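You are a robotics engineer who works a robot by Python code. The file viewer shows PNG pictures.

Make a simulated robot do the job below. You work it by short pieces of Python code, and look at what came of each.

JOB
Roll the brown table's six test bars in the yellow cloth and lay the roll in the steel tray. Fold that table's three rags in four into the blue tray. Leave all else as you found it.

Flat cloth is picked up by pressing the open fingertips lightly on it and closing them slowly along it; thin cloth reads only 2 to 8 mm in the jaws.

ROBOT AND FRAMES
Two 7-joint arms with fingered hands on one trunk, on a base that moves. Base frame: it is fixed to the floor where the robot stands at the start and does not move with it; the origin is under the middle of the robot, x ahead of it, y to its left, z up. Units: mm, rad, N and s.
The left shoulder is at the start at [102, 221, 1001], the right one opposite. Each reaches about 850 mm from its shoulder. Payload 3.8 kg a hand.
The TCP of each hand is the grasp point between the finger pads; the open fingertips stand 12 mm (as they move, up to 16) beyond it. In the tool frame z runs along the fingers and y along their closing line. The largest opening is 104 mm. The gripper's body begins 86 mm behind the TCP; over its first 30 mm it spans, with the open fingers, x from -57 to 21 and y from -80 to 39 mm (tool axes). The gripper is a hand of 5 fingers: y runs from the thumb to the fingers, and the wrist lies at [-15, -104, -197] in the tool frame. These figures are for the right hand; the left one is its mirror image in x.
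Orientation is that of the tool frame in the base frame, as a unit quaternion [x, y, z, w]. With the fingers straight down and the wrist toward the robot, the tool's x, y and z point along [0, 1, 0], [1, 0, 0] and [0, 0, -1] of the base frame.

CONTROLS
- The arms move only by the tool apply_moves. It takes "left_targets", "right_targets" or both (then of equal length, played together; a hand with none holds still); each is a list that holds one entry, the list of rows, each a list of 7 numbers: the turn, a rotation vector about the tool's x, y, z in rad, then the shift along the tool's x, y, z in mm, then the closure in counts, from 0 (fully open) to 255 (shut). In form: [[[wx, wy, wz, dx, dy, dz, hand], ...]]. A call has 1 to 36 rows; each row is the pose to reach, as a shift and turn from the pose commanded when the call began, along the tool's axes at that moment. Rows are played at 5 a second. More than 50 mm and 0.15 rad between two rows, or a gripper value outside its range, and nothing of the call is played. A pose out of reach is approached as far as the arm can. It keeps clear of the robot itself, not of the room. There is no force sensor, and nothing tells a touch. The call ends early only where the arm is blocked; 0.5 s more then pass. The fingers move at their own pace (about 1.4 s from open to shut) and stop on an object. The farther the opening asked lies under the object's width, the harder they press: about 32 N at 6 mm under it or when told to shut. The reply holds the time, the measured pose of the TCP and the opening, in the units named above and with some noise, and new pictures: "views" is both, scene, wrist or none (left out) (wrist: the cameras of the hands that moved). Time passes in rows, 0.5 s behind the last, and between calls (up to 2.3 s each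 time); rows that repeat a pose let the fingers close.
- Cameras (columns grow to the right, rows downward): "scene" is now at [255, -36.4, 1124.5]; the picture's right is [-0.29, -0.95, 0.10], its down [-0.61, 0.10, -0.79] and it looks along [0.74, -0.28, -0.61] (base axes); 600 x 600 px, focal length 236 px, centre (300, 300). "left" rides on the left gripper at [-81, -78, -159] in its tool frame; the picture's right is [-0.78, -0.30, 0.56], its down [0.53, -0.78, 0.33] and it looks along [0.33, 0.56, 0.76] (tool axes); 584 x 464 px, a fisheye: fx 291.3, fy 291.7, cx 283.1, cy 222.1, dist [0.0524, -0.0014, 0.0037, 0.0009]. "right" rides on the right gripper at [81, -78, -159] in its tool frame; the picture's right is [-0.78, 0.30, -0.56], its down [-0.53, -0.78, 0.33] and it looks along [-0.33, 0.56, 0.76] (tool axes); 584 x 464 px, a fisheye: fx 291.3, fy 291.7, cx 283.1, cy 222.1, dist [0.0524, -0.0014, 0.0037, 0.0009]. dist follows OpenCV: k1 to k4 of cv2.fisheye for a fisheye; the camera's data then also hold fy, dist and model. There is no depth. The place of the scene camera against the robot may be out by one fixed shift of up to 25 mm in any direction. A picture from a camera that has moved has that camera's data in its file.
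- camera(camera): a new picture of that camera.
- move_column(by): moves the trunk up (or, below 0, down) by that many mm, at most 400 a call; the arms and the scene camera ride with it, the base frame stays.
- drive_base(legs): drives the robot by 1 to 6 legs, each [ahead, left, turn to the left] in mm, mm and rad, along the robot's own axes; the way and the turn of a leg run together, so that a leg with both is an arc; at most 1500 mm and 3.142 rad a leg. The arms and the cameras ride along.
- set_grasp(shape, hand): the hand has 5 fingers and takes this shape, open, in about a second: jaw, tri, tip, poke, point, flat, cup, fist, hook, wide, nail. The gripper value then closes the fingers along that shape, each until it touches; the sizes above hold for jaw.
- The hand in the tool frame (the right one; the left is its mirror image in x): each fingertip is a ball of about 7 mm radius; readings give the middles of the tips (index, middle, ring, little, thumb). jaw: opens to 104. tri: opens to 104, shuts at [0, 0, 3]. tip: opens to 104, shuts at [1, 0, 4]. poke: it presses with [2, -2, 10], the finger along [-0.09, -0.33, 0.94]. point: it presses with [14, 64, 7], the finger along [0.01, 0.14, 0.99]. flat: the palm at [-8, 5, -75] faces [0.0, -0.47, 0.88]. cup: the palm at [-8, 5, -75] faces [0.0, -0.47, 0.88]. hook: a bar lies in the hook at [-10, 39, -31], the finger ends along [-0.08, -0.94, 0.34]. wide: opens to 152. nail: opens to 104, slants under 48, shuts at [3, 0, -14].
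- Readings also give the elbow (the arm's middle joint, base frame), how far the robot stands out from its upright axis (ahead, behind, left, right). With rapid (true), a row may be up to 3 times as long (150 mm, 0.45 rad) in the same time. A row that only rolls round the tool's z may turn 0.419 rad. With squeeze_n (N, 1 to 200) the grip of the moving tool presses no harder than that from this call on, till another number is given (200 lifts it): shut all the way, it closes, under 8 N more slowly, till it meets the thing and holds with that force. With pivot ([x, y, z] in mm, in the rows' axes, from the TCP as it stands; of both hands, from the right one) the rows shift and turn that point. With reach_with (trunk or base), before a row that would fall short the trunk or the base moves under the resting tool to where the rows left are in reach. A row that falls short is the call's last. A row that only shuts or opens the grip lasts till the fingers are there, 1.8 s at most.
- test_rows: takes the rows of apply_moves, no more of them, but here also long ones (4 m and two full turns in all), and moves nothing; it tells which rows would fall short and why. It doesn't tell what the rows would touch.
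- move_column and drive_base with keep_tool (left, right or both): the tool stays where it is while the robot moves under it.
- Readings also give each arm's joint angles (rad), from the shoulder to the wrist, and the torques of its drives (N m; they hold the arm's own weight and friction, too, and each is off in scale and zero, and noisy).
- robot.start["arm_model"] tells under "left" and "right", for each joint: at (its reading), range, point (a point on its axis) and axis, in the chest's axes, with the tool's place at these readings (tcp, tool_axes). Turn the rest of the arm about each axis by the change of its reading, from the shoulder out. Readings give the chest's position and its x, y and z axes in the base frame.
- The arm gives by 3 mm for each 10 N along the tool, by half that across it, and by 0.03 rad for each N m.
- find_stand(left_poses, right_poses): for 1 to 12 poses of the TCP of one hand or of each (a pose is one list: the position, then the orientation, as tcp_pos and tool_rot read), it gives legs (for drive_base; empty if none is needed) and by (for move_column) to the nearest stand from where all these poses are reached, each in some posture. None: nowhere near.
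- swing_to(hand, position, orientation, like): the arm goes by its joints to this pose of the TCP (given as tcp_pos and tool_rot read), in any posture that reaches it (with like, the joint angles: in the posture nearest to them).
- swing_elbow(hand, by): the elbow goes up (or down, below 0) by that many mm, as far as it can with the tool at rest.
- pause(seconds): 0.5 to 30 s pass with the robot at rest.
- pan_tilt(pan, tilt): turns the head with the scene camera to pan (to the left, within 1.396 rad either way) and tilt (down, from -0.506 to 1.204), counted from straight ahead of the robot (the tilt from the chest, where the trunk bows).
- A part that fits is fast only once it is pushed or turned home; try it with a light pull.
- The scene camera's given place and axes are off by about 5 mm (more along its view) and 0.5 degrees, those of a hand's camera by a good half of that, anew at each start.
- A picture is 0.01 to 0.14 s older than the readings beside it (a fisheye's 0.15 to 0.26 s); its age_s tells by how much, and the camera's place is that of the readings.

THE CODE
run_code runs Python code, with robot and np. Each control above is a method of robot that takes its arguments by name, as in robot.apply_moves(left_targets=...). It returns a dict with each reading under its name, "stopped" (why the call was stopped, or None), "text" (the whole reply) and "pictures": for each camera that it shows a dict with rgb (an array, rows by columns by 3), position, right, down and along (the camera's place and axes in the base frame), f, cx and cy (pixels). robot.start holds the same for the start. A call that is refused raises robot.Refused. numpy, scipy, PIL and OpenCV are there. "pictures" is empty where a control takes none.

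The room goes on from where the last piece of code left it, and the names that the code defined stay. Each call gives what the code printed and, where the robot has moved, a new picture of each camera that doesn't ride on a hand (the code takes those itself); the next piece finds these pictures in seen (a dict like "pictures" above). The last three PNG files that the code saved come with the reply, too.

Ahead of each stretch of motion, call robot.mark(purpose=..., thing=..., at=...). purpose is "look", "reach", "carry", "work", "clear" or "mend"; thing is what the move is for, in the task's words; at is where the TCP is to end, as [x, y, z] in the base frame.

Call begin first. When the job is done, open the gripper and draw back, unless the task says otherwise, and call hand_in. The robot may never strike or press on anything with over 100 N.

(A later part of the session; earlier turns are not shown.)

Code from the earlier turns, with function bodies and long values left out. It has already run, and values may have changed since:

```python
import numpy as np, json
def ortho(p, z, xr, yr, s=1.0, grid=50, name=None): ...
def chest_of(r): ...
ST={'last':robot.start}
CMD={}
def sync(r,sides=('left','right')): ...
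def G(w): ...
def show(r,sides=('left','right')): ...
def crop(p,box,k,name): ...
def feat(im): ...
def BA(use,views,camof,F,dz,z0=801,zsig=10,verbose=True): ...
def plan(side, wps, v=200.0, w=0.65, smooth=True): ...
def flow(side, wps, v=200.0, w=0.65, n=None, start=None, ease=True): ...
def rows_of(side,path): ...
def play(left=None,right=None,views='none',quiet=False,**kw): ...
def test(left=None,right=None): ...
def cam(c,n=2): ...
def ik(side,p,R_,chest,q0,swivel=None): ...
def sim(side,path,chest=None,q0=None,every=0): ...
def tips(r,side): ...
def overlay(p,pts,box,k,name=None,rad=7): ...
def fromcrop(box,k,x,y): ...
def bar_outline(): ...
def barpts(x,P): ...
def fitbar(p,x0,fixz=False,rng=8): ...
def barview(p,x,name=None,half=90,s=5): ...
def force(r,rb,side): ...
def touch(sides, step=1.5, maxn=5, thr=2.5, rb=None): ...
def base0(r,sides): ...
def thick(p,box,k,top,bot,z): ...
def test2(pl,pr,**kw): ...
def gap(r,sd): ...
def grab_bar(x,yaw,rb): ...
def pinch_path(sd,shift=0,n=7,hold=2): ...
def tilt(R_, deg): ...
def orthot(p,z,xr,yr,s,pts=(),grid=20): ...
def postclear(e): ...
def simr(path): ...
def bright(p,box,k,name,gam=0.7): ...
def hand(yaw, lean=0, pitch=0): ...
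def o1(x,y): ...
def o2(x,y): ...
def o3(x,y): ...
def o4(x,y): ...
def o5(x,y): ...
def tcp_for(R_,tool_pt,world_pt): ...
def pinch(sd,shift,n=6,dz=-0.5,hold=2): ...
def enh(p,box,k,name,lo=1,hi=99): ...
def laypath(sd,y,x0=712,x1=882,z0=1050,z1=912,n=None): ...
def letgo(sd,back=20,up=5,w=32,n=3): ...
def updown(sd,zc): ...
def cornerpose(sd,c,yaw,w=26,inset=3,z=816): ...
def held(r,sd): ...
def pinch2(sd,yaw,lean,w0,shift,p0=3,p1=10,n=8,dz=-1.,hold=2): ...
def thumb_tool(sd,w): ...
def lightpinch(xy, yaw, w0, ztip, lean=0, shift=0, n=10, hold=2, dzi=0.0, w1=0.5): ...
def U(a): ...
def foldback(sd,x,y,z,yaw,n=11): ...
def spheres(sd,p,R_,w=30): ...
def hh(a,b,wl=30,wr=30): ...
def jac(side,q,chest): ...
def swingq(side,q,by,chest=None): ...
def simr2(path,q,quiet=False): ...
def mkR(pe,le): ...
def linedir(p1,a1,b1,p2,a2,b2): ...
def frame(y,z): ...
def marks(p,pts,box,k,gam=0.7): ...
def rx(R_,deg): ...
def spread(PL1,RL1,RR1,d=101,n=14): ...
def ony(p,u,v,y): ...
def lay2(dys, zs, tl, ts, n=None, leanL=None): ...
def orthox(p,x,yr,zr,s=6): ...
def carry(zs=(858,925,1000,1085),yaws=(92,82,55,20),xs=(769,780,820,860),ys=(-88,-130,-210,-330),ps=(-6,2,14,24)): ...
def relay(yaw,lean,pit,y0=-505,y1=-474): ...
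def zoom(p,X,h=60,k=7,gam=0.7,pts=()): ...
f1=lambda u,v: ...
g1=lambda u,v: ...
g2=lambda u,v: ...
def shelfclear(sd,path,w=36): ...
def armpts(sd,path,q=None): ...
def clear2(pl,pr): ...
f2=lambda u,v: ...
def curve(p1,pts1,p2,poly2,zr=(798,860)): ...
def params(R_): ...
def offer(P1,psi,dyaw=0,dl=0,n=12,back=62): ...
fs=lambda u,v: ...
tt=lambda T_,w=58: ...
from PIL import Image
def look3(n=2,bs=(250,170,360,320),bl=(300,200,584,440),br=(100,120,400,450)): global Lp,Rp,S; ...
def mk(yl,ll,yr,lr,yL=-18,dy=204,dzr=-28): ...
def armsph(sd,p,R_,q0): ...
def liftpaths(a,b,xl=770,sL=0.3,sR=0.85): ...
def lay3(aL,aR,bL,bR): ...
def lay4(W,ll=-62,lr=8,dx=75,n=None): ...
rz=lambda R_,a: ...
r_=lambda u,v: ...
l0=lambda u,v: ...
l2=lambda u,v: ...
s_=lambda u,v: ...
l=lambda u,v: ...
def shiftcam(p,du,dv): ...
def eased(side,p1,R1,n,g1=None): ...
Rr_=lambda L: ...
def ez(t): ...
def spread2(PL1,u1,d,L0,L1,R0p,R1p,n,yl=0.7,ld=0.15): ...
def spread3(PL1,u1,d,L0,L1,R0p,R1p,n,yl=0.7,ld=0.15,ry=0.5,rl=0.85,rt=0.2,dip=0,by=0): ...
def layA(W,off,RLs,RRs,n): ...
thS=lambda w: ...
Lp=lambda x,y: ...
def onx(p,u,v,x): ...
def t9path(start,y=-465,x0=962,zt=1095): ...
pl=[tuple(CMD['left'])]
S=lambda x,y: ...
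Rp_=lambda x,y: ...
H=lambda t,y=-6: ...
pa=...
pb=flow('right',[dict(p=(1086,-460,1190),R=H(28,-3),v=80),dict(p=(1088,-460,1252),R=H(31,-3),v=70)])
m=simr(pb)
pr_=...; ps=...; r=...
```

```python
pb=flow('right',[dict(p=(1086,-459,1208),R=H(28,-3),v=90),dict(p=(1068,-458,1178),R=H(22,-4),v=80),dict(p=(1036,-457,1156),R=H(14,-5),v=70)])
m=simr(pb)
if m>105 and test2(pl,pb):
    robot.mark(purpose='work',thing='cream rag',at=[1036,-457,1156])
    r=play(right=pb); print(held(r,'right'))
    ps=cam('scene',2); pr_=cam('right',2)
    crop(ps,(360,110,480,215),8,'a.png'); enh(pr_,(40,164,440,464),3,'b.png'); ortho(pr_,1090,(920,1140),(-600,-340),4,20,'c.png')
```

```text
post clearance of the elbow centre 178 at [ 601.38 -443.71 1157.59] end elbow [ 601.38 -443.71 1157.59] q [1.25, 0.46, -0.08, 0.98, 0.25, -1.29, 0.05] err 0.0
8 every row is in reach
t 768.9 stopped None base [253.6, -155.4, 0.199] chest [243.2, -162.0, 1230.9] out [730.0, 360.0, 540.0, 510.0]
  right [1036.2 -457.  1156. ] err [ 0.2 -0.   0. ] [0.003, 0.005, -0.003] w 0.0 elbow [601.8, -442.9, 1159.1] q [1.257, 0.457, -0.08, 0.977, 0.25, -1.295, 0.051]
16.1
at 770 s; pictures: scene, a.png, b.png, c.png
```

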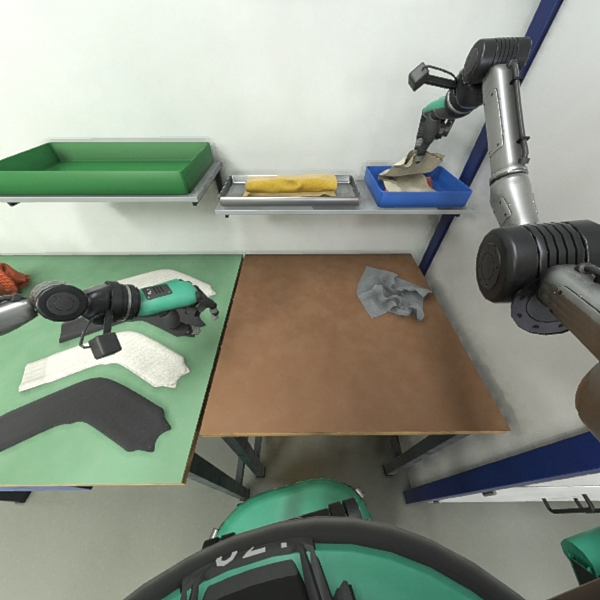

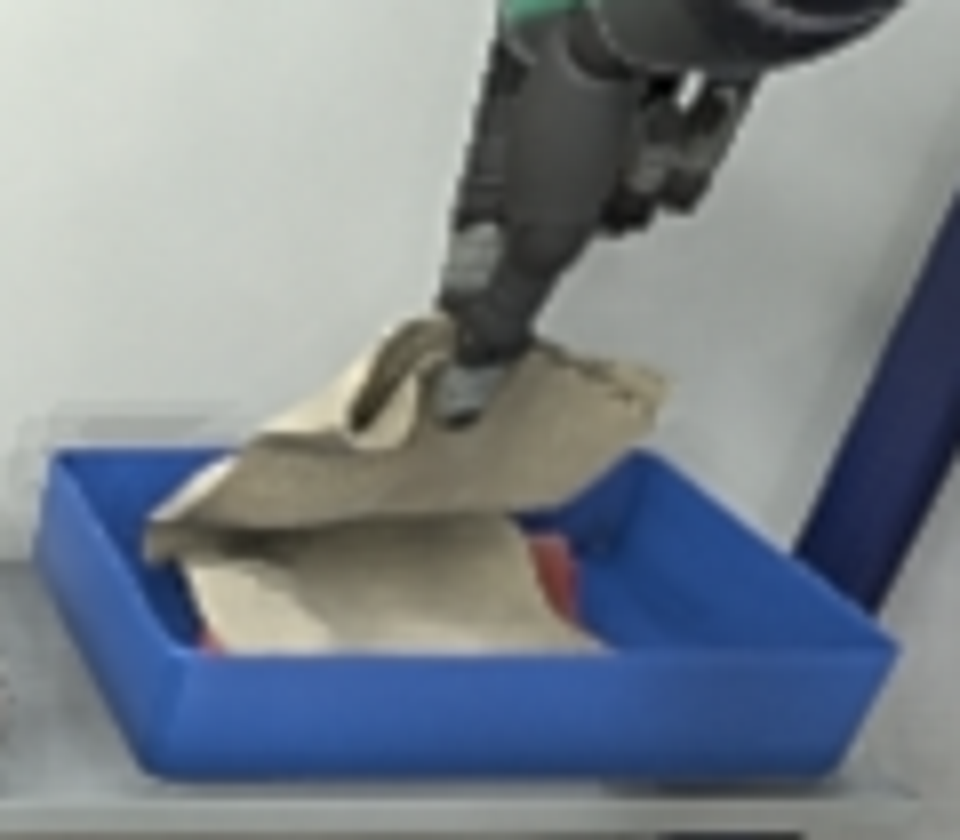

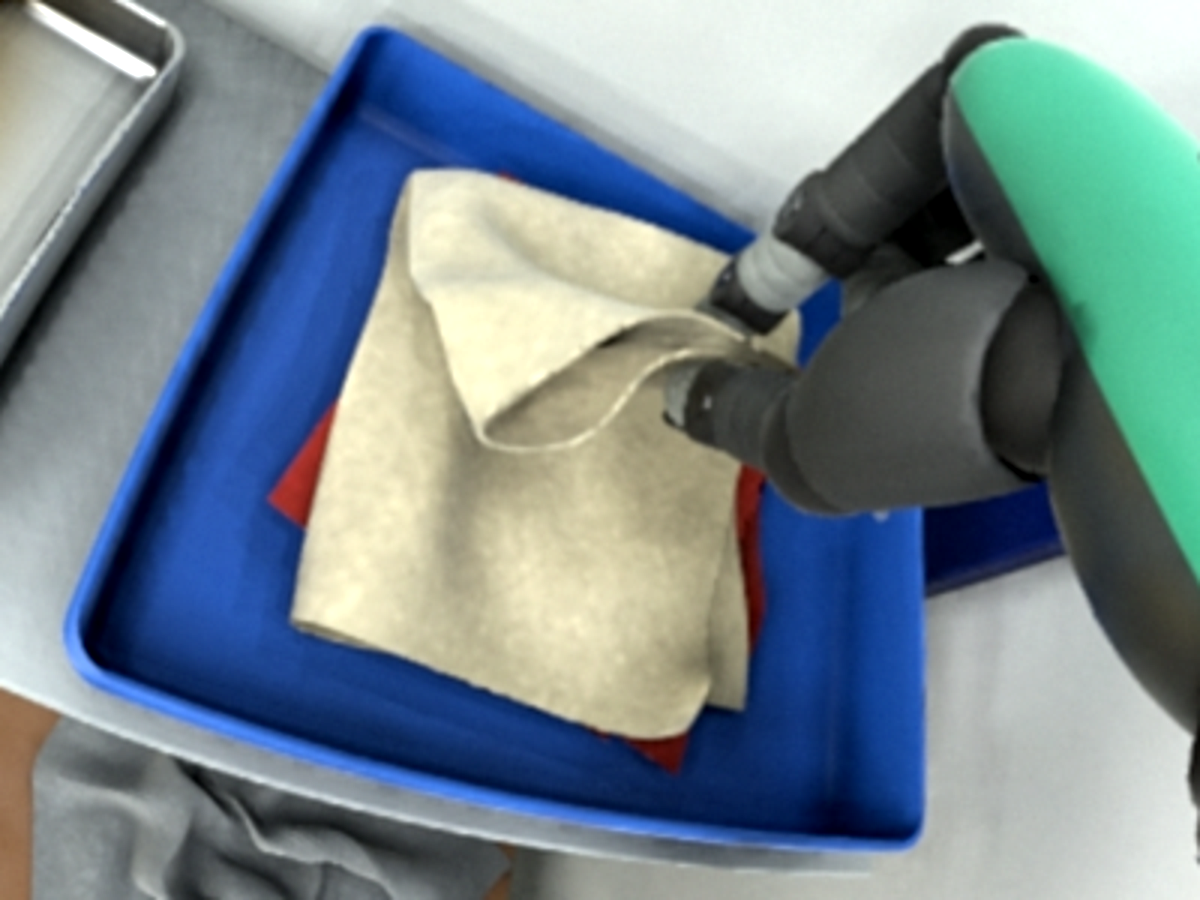

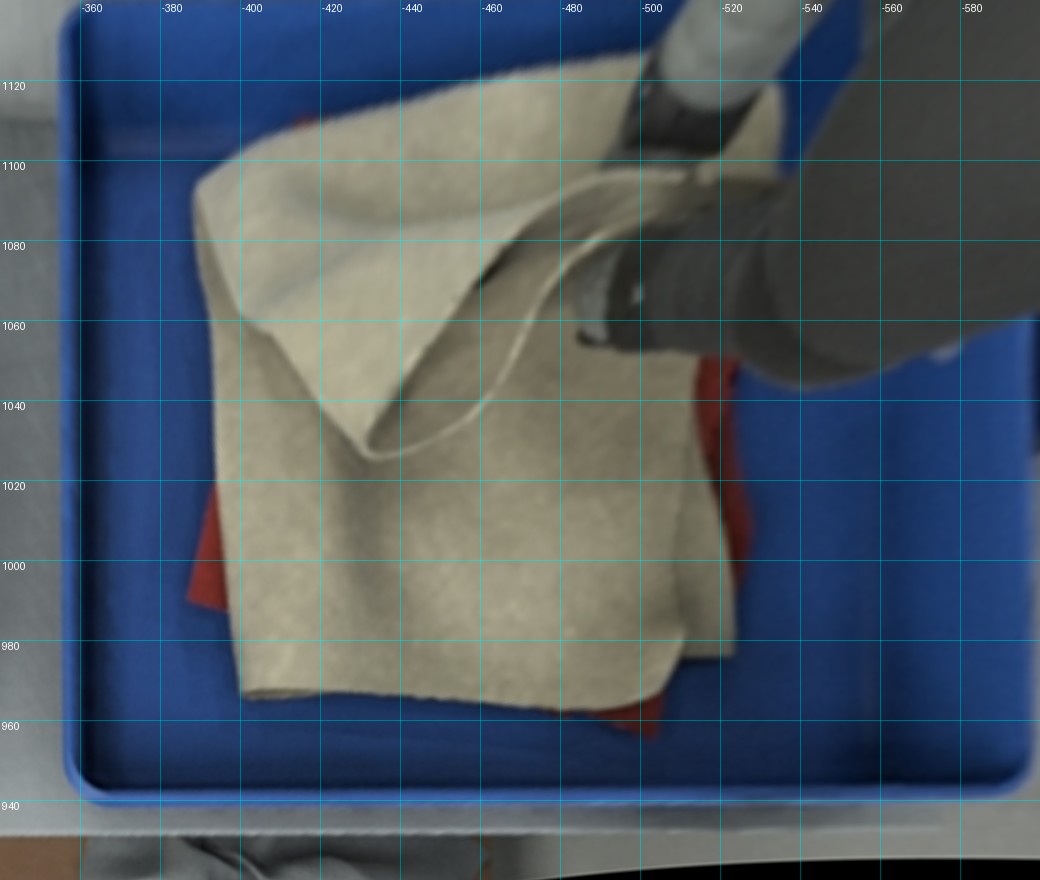

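```python
pb=flow('right',[dict(p=(1012,-459,1135),R=H(17,-5),v=70),dict(p=(994,-460,1121),R=H(22,-5),v=55)])
m=simr(pb)
if m>105 and test2(pl,pb):
    robot.mark(purpose='work',thing='cream rag',at=[994,-460,1121])
    r=play(right=pb); print(held(r,'right'))
    ps=cam('scene',2); pr_=cam('right',2)
    crop(ps,(360,120,480,215),8,'a.png'); enh(pr_,(40,164,440,464),3,'b.png'); ortho(pr_,1100,(920,1140),(-600,-340),4,20,'c.png')
```

```text
post clearance of the elbow centre 152 at [ 554.78 -470.29 1073.5 ] end elbow [ 554.78 -470.29 1073.5 ] q [0.87, 0.51, 0.03, 1.44, 0.27, -1.25, 0.14] err 0.0
5 every row is in reach
t 774.2 stopped None base [253.6, -155.4, 0.199] chest [243.1, -161.8, 1230.9] out [680.0, 360.0, 540.0, 500.0]
  right [ 994.  -459.5 1121.1] err [0.  0.5 0.1] [-0.002, 0.002, -0.002] w 0.0 elbow [555.1, -470.1, 1073.0] q [0.867, 0.508, 0.035, 1.443, 0.271, -1.253, 0.134]
15.8
at 775 s; pictures: scene, a.png, b.png, c.png
```

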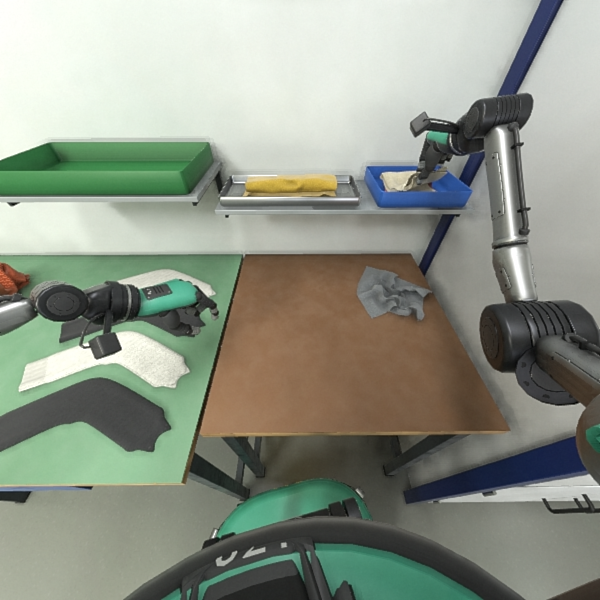

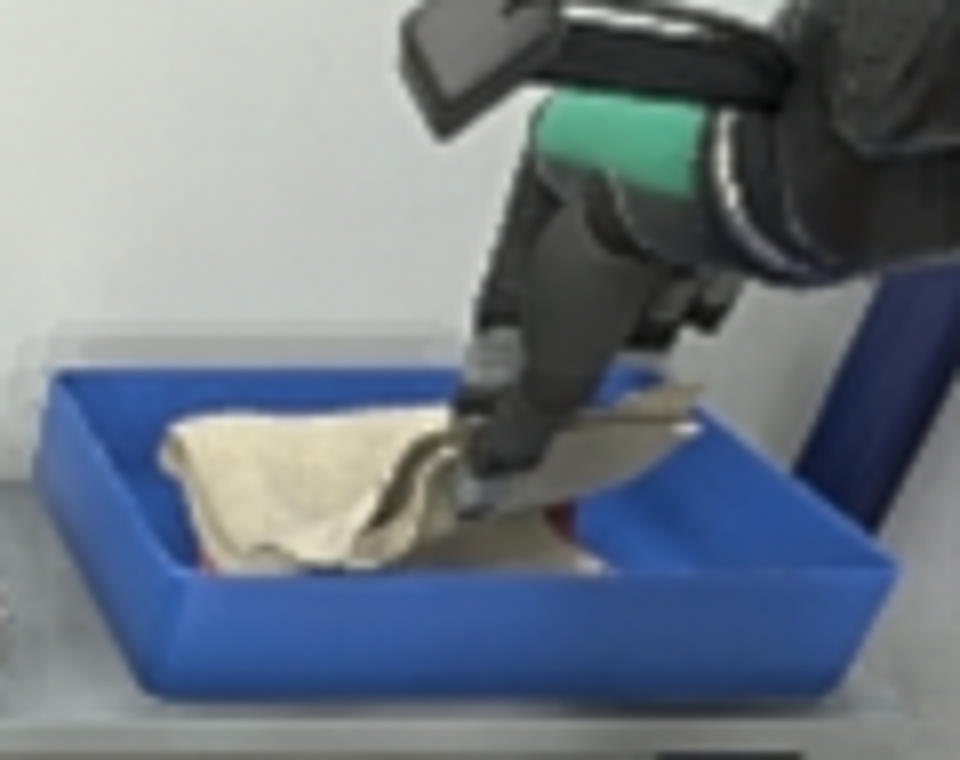

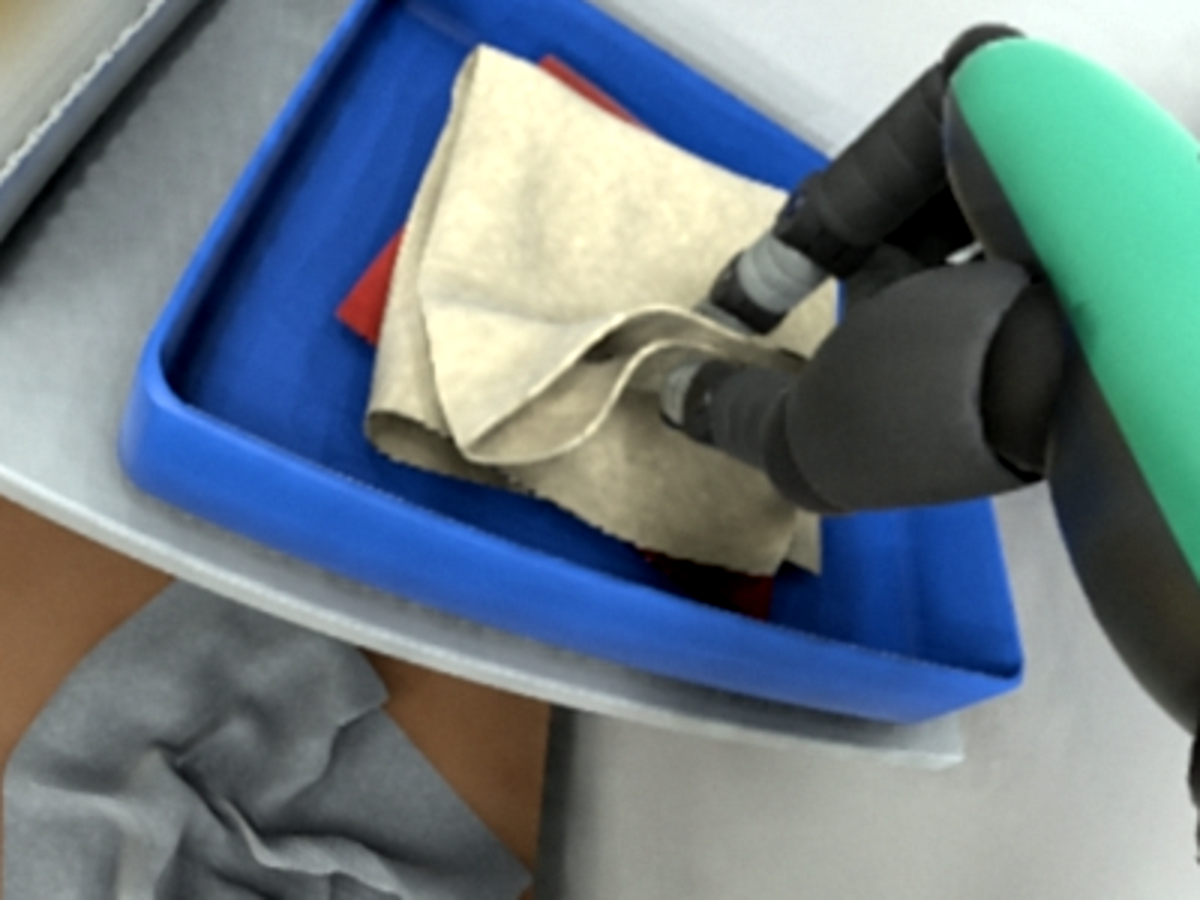

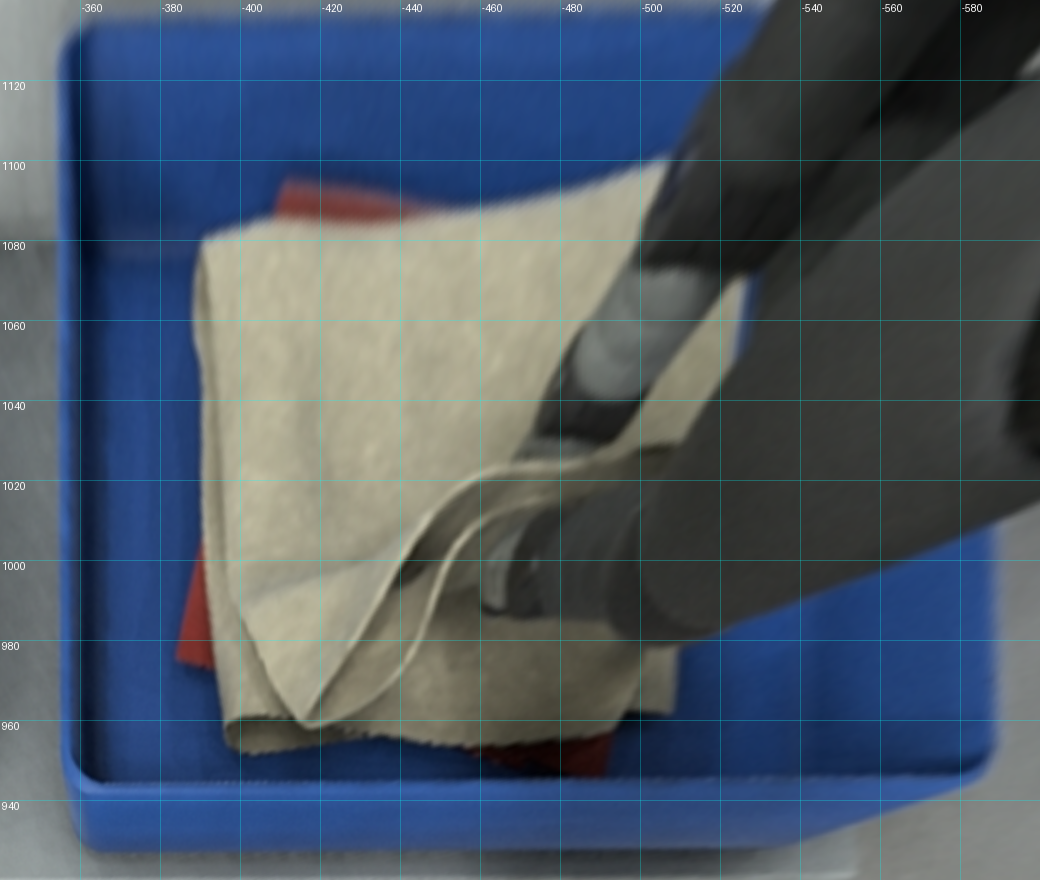

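```python
p0=CMD['right'][0]
pb=[(p0+np.array([-17,1,4])*t,H(22,-5),255+(G(24)-255)*min(1,t*1.3)) for t in (0.2,0.55,0.85,1)]
pb+=flow('right',[dict(p=pb[-1][0]+[-12,0,22],t=0.35),dict(p=(945,-450,1200),R=H(18,-5))],start=pb[-1],v=130)
m=simr(pb); print([round(float((p+R_.apply([0,-(104*(1-g/255)+15)/2,3]))[0])) for p,R_,g in pb],[round(float((p+R_.apply([0,-(104*(1-g/255)+15)/2,3]))[2])) for p,R_,g in pb])
if m>105 and test2(pl,pb):
    robot.mark(purpose='clear',thing='cream rag',at=[945,-450,1200])
    r=play(right=pb)
    ps=cam('scene',2); pr_=cam('right',2)
    crop(ps,(360,120,480,215),8,'a.png'); enh(pr_,(40,120,440,420),3,'b.png'); ortho(pr_,1098,(920,1140),(-600,-340),4,20,'c.png')
```

```text
post clearance of the elbow centre 145 at [ 551.15 -477.18 1073.08] end elbow [ 571.55 -473.73 1104.84] q [1.0, 0.54, 0.02, 1.57, 0.3, -1.57, 0.15] err 0.0
[982, 971, 963, 960, 954, 946, 937, 927] [1115, 1114, 1114, 1115, 1125, 1141, 1163, 1191]
8 every row is in reach
t 780.2 stopped None base [253.6, -155.4, 0.199] chest [243.2, -161.9, 1230.8] out [650.0, 360.0, 540.0, 490.0]
  right [ 945.1 -449.7 1200. ] err [0.1 0.3 0. ] [-0.004, 0.005, 0.001] w 23.9 elbow [571.3, -473.9, 1104.0] q [1.002, 0.539, 0.019, 1.571, 0.304, -1.571, 0.157]
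at 780 s; pictures: scene, a.png, b.png, c.png
```

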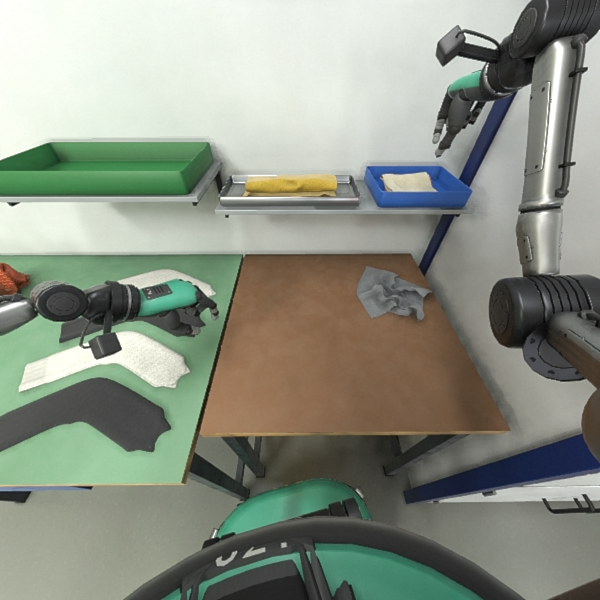

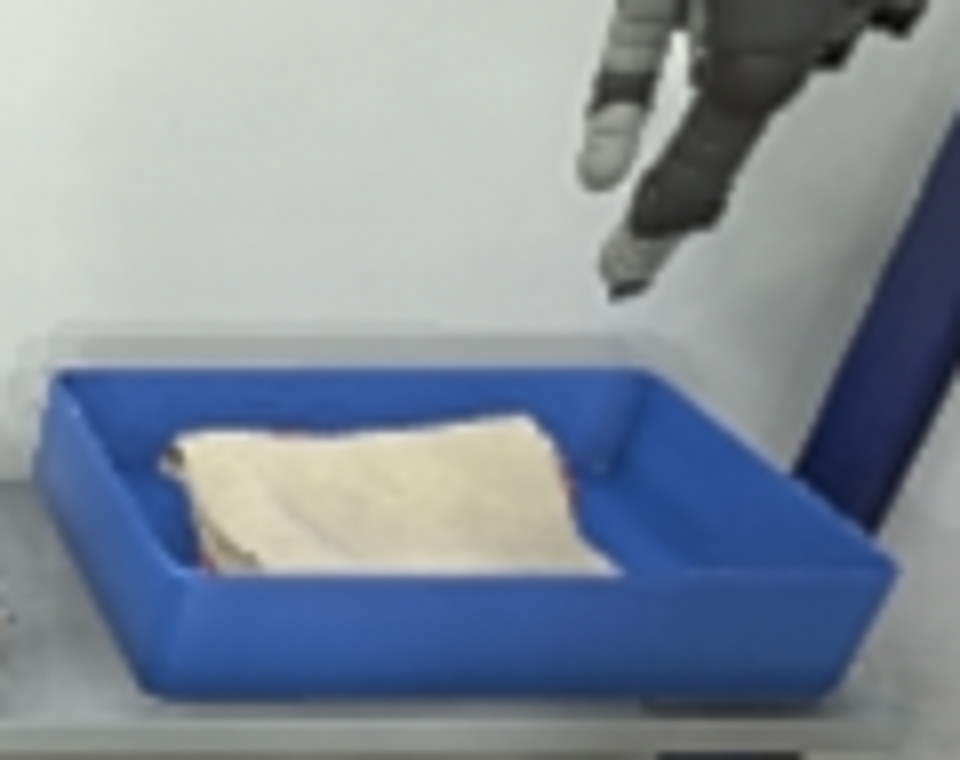

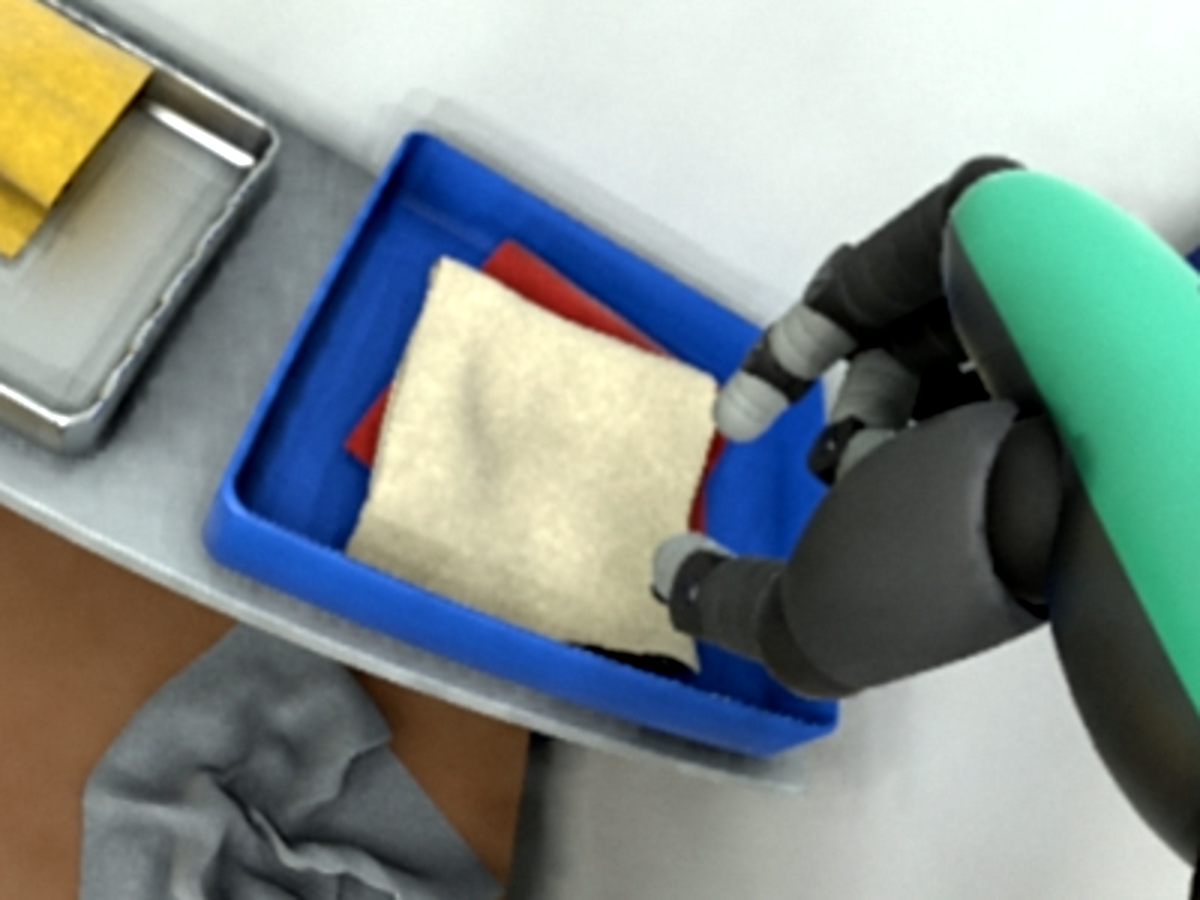

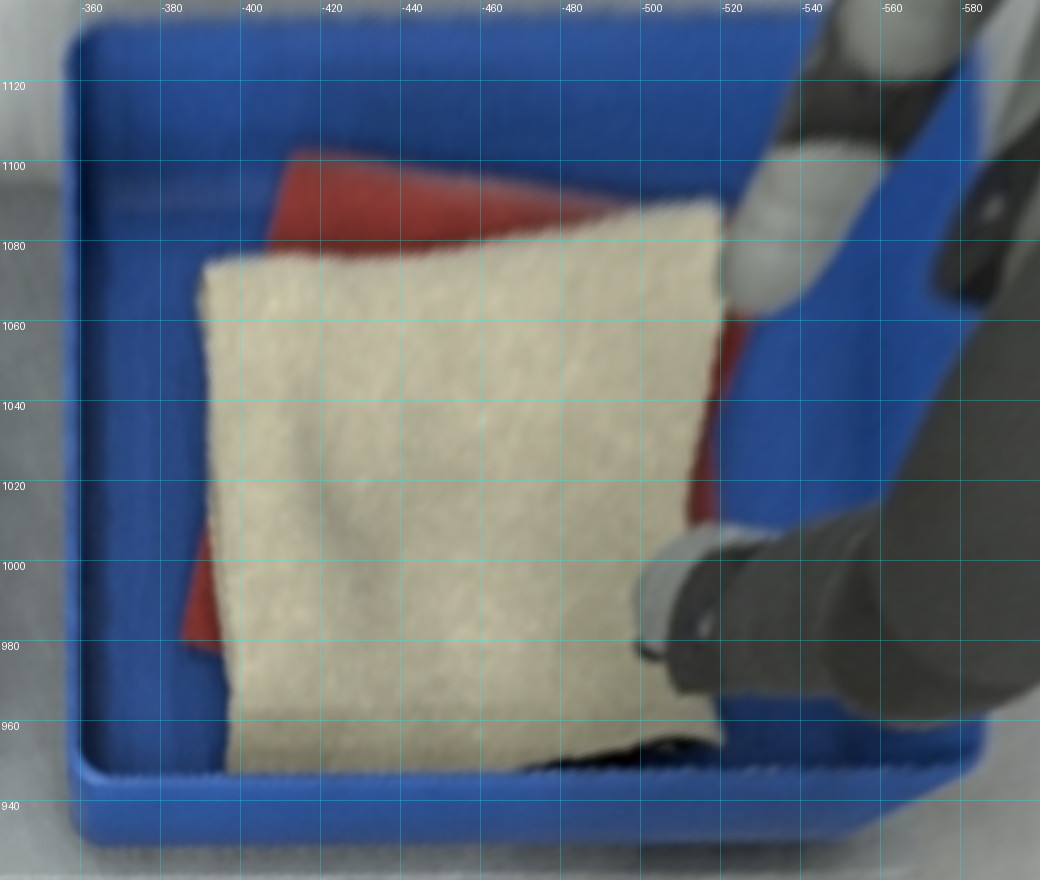

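```python
ps=cam('scene',6); pr_=cam('right',4); pl_=cam('left',4)
enh(ps,(345,255,445,330),10,'a.png'); I=ortho(ps,805,(740,1100),(-640,-320),3,50); a=np.array(I).astype(float); Image.fromarray(np.clip((a-30)*1.7,0,255).astype(np.uint8)).save('b.png')
enh(pr_,(40,310,240,464),5,'c.png'); print(pl_['position'])
```

```text
[ 549.95   76.68 1072.81]
at 780 s; pictures: a.png, b.png, c.png
```

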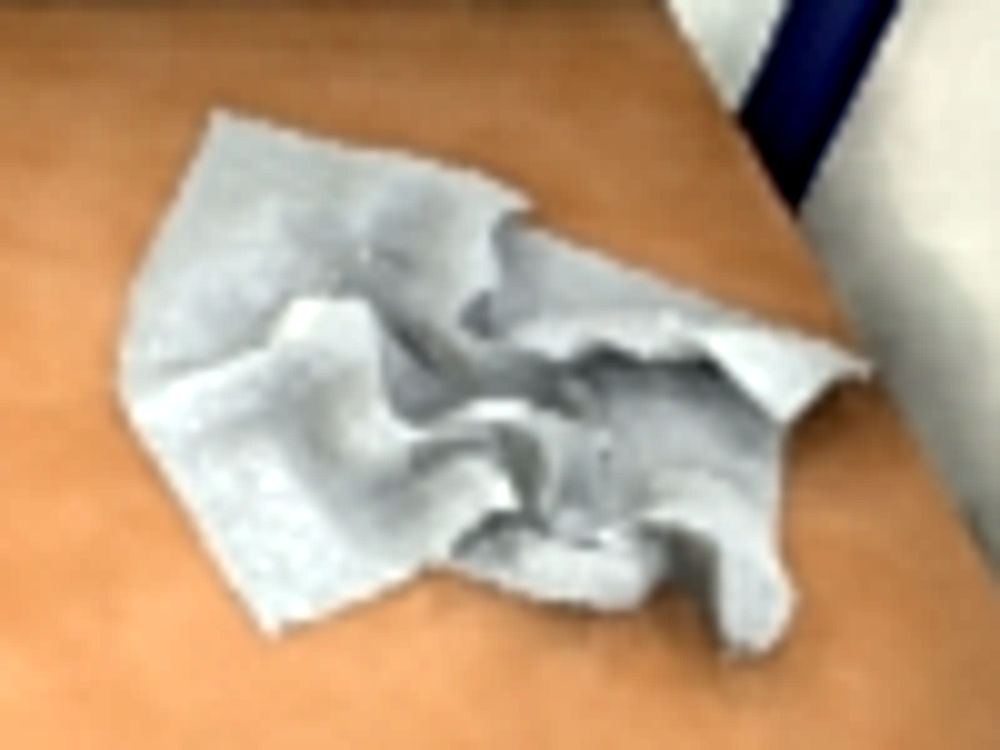

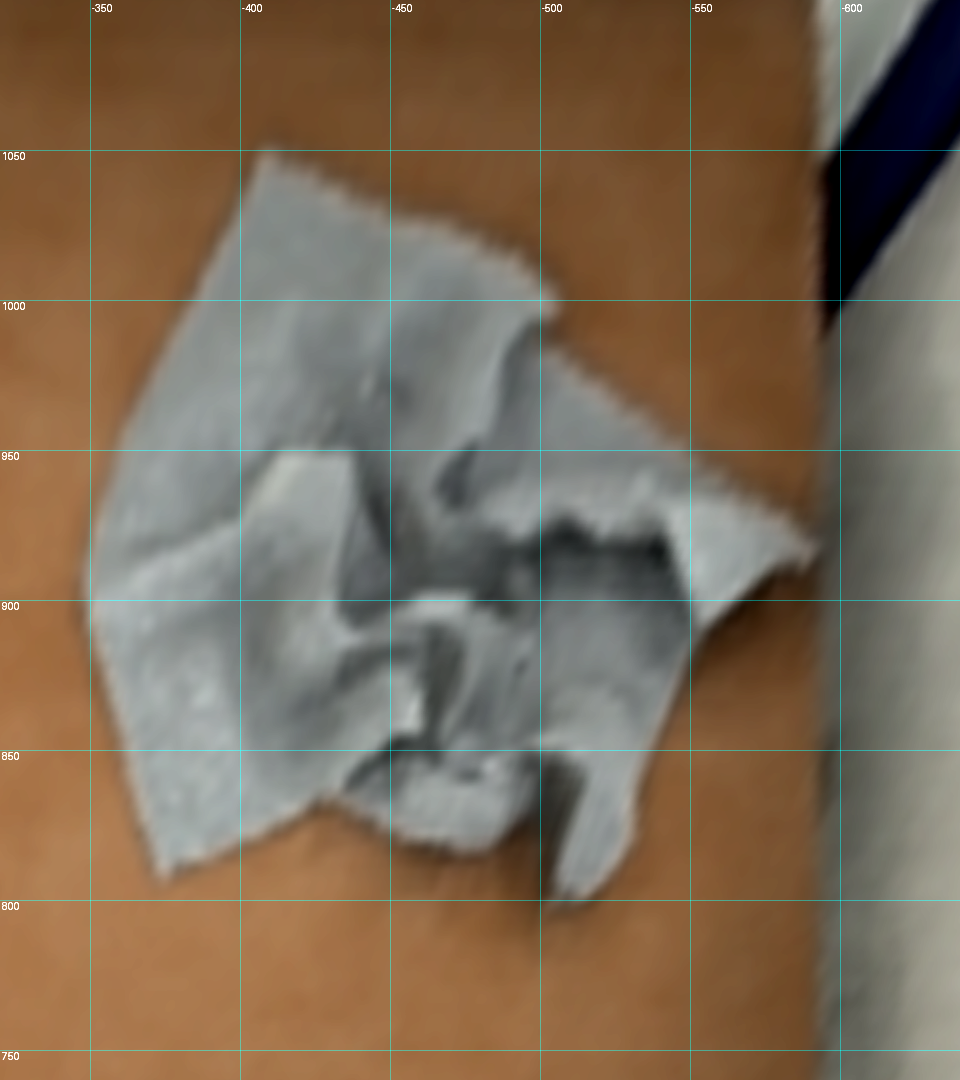

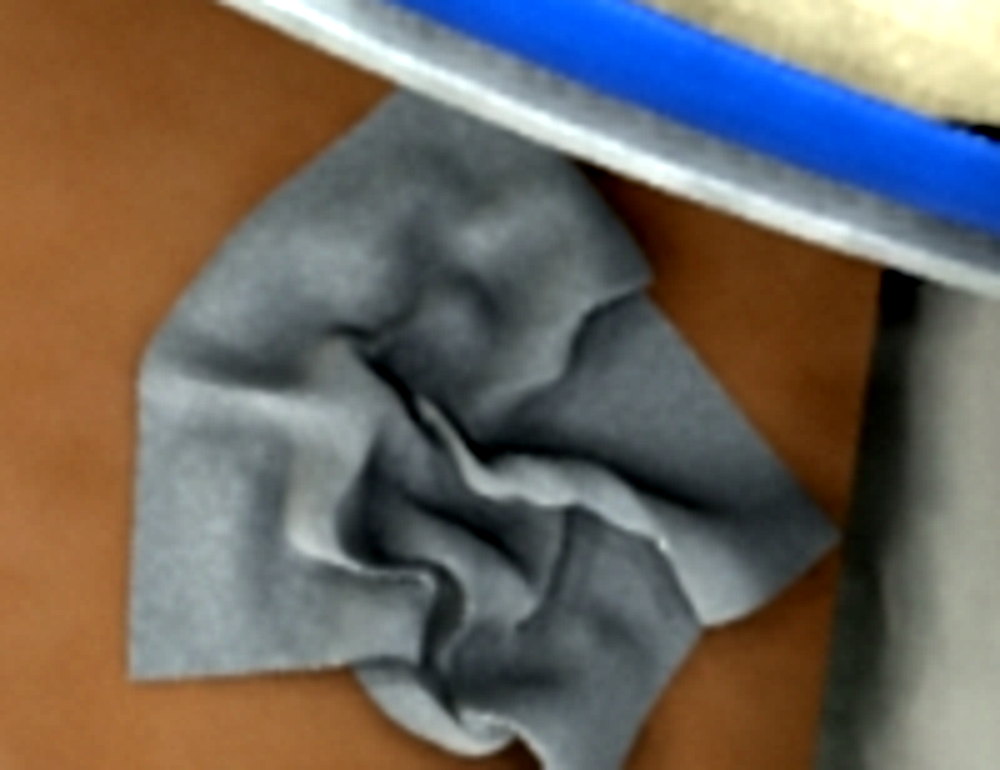

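```python
off=np.array([180,0,0.]); q0=ST['last']['right_joint angles']
def T_(side,wps):
    a=flow(side,[dict(p=np.array(p)+off,R=R_) for p,R_ in wps],v=240,w=0.72)
    ix=np.unique(np.linspace(0,len(a)-1,min(36,len(a))).astype(int)); t=robot.test_rows(**{side+'_targets':[rows_of(side,[a[i] for i in ix])]})['text']
    qq=ST['last'][side+'_joint angles']; ch=chest_of(ST['last']); m=1e9
    for p,R_,g in a:
        qq,e,pts=ik(side,p,R_,ch,qq); m=min(m,postclear(pts[3]-off))
    print(side,len(a),'post',round(m),'elbow',(pts[3]-off).round(),[l for l in t.split('\n') if 'fingertips' not in l]); return a
a=T_('right',[((790,-400,950),hand(-10,0,16)),((840,-388,812),hand(-10,0,15)),((660,-80,812),hand(-10,0,15)),((640,-230,830),hand(0,0,12)),((530,-255,812),hand(0,0,12)),((460,-258,830),hand(0,0,55)),((475,-258,785),hand(0,0,65)),((510,-258,785),hand(0,0,65))])
b=T_('left',[((665,-70,812),hand(-30,0,10)),((530,-45,812),hand(-30,0,10)),((460,-37,830),hand(-5,0,40)),((475,-37,785),hand(-5,0,45)),((510,-37,785),hand(-5,0,45))])
```

```text
right 41 post 159 elbow [  72. -445.  954.] ["right hand would fall short: row 35, 36 (row 35: the arm would meet the robot's body; short by 6.0 mm and 0.035 rad; the last pose is in reach with the trunk moved by -50.0 mm; with reach_with the robot looks for a place from which the rows are in reach)"]
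left 28 post 815 elbow [ 92. 217. 981.] ['every row is in reach']
at 780 s; pictures: scene
```

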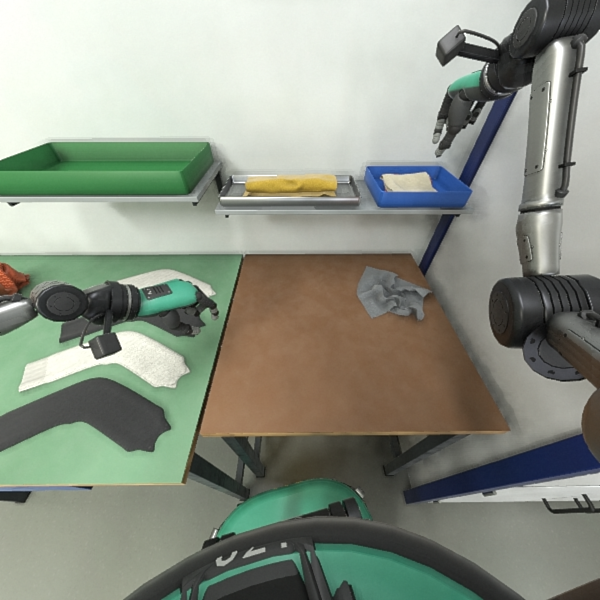

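```python
off=np.array([200,0,0.])
a=T_('right',[((790,-400,950),hand(0,0,18)),((838,-386,815),hand(0,0,22)),((660,-80,815),hand(0,0,20)),((640,-230,830),hand(0,0,12)),((540,-255,812),hand(0,0,12)),((460,-258,830),hand(0,0,55)),((475,-258,785),hand(0,0,65)),((510,-258,785),hand(0,0,65))])
print(np.round([ik('right',p,R_,chest_of(ST['last']),ST['last']['right_joint angles'])[1] for p,R_,g in a[:14]],1))
```

```text
right 40 post 166 elbow [  22. -342.  956.] ['every row is in reach']
[0.  0.1 0.  0.  0.  0.  0.1 0.  0.  0.  0.  0.2 0.1 0. ]
at 780 s; pictures: scene
```

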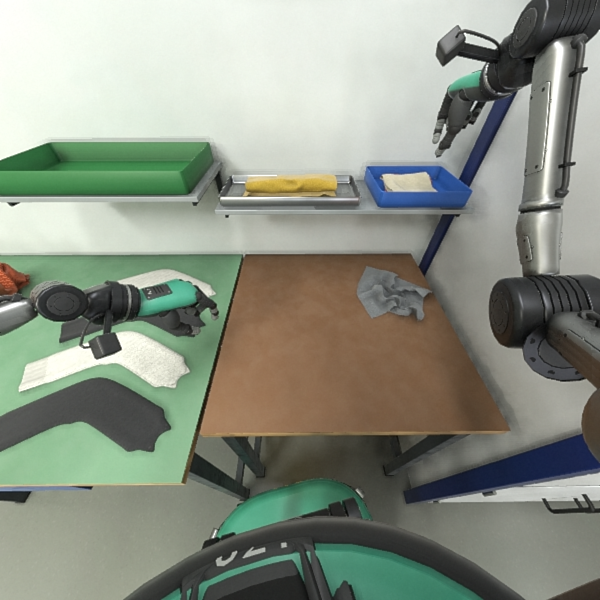

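```python
h=0.199; dw=np.array([-200.,0.]); leg=[float(dw@[np.cos(h),np.sin(h)]),float(dw@[-np.sin(h),np.cos(h)]),0.]
robot.mark(purpose='reach',thing='gray rag',at=[745,-450,1200])
r=robot.drive_base(legs=[leg]); ST['last']=r; sync(r); show(r)
ps=cam('scene',3); pr_=cam('right',3)
I=ortho(pr_,805,(740,1100),(-640,-320),3,50); a=np.array(I).astype(float); Image.fromarray(np.clip((a-20)*1.8,0,255).astype(np.uint8)).save('b.png'); enh(pr_,(60,120,400,420),3,'c.png')
```

```text
t 782.4 stopped None base [56.4, -157.8, 0.209] chest [46.3, -161.6, 1230.7] out [650.0, 360.0, 540.0, 490.0]
  left [492.5  37.3 939.4] err [0. 0. 0.] [0.0, 0.0, 0.0] w 30.8 elbow [134.1, 336.1, 1175.9] q [1.283, 1.112, -1.532, 1.946, 1.677, -0.501, -0.449]
  right [ 747.5 -451.4 1199.1] err [0. 0. 0.] [0.0, 0.0, 0.0] w 23.9 elbow [373.0, -474.0, 1105.0] q [1.004, 0.539, 0.017, 1.567, 0.305, -1.573, 0.154]
at 782 s; pictures: scene, b.png, c.png
```

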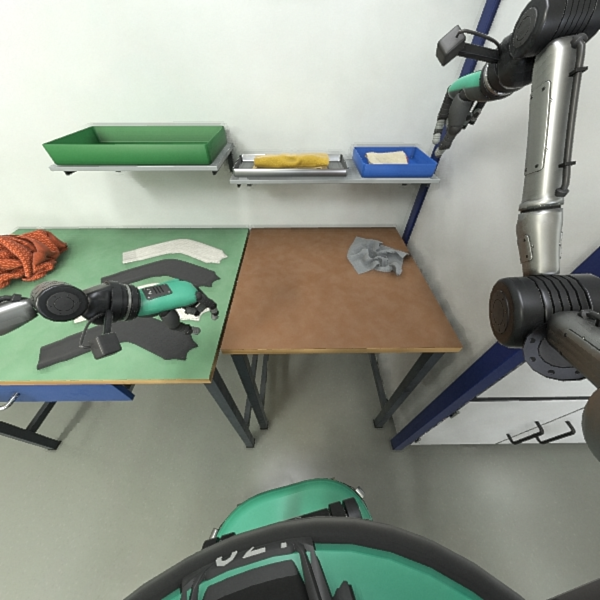

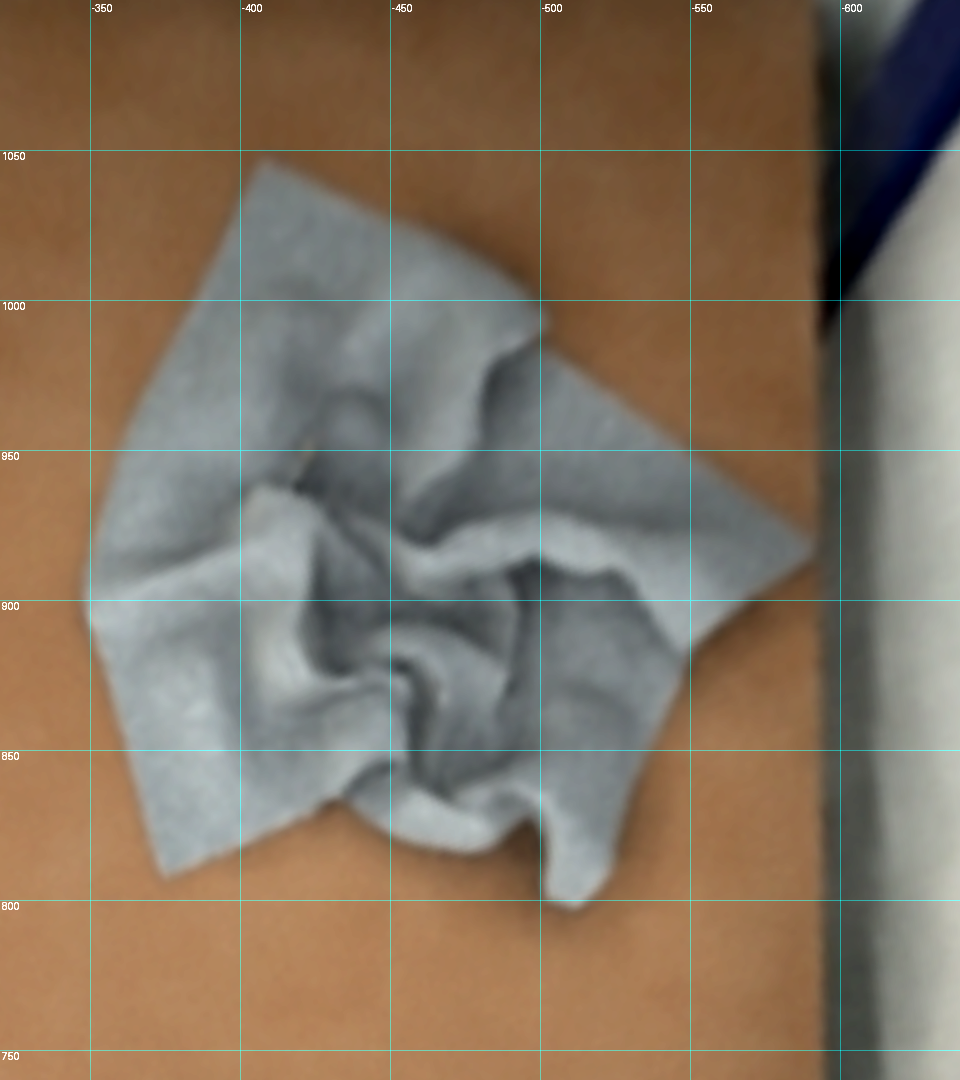

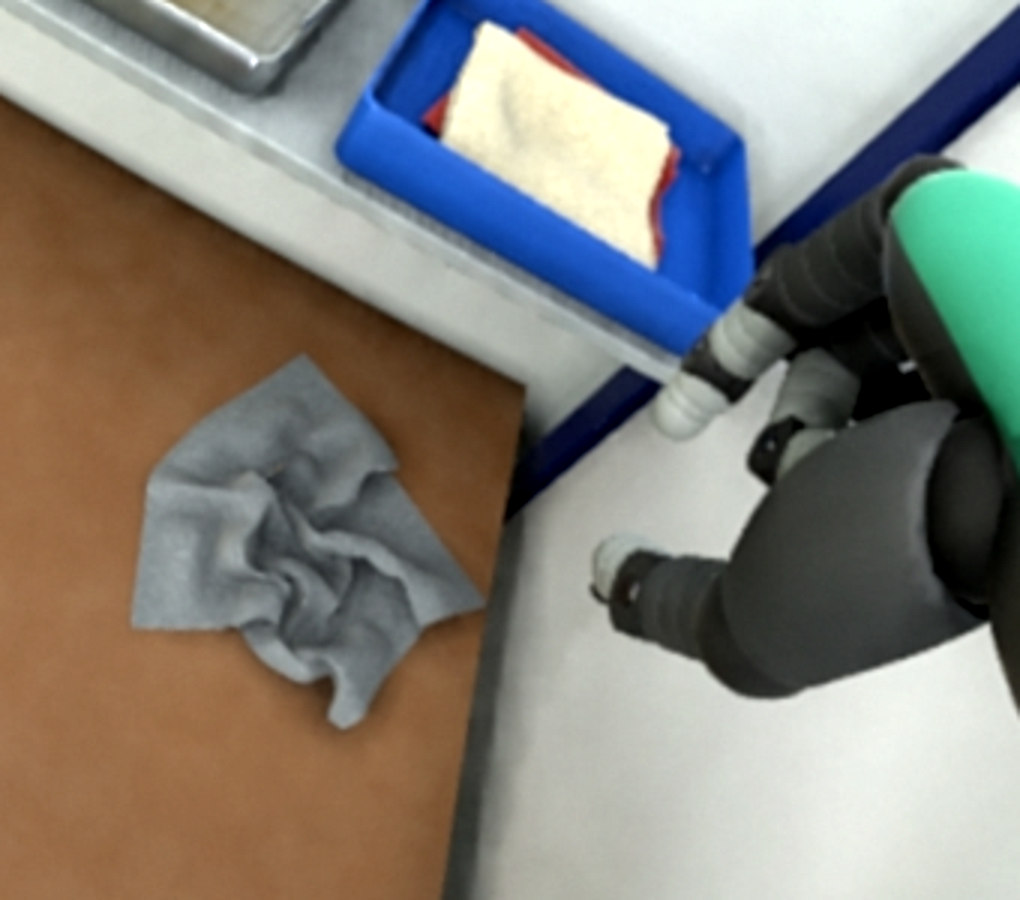

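```python
thR=np.array([-0.4,-18,2.5]); RA=hand(0,0,20)
PA=tcp_for(RA,thR,(829,-382,809))
pr=flow('right',[dict(p=(800,-410,1010),R=hand(-2,0,19)),dict(p=PA+[-3,0,45],R=RA,g=G(20)),dict(p=PA,v=70)],v=230)
pl=flow('left',[dict(p=(560,120,925),R=hand(-35,0,12),g=G(20))],n=len(pr))
m=simr(pr); sim('right',pr); print(clear2(pl,pr),shelfclear('right',pr,20),PA)
if m>105 and test2(pl,pr):
    robot.mark(purpose='reach',thing='gray rag',at=[float(x) for x in PA.round()])
    r=play(left=pl,right=pr); rbR=r; print(tips(r,'right')[[0,4]])
    pr_=cam('right',2); enh(pr_,(160,140,420,380),4,'c.png')
```

```text
post clearance of the elbow centre 166 at [ 363.66 -470.92 1083.5 ] end elbow [ 360.83 -400.75 1050.89] q [0.86, 0.27, -0.12, 0.6, 0.2, -0.41, 0.1] err 0.2
right end elbow [ 360.83 -400.75 1050.89] wrist [ 679.24 -396.54  967.22] q [0.86, 0.27, -0.12, 0.6, 0.2, -0.41, 0.1] worst 0.2 min-y elbow [ 363.66 -470.92 1083.5 ]
([439, 420, 400, 383, 369, 356, 349, 349, 353, 359, 365, 371], -530) 74 [ 845.06 -381.6   817.51]
12 every row is in reach
t 785.4 stopped None base [56.6, -157.7, 0.209] chest [45.3, -161.6, 1230.7] out [760.0, 360.0, 530.0, 440.0]
  left [559.2 119.5 925.4] err [-0.8 -0.5  0.4] [-0.0, -0.001, -0.002] w 19.6 elbow [151.0, 329.0, 1173.1] q [1.29, 1.051, -1.51, 1.689, 1.611, -0.518, -0.309]
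  right [ 843.9 -381.   818.2] err [-1.16  0.6   0.69] [0.002, 0.0, -0.001] w 19.2 elbow [360.3, -400.1, 1051.1] q [0.853, 0.272, -0.115, 0.609, 0.195, -0.412, 0.096]
[[ 861.67 -380.87  819.63]
 [ 827.84 -380.72  809.1 ]]
at 785 s; pictures: scene, c.png
```

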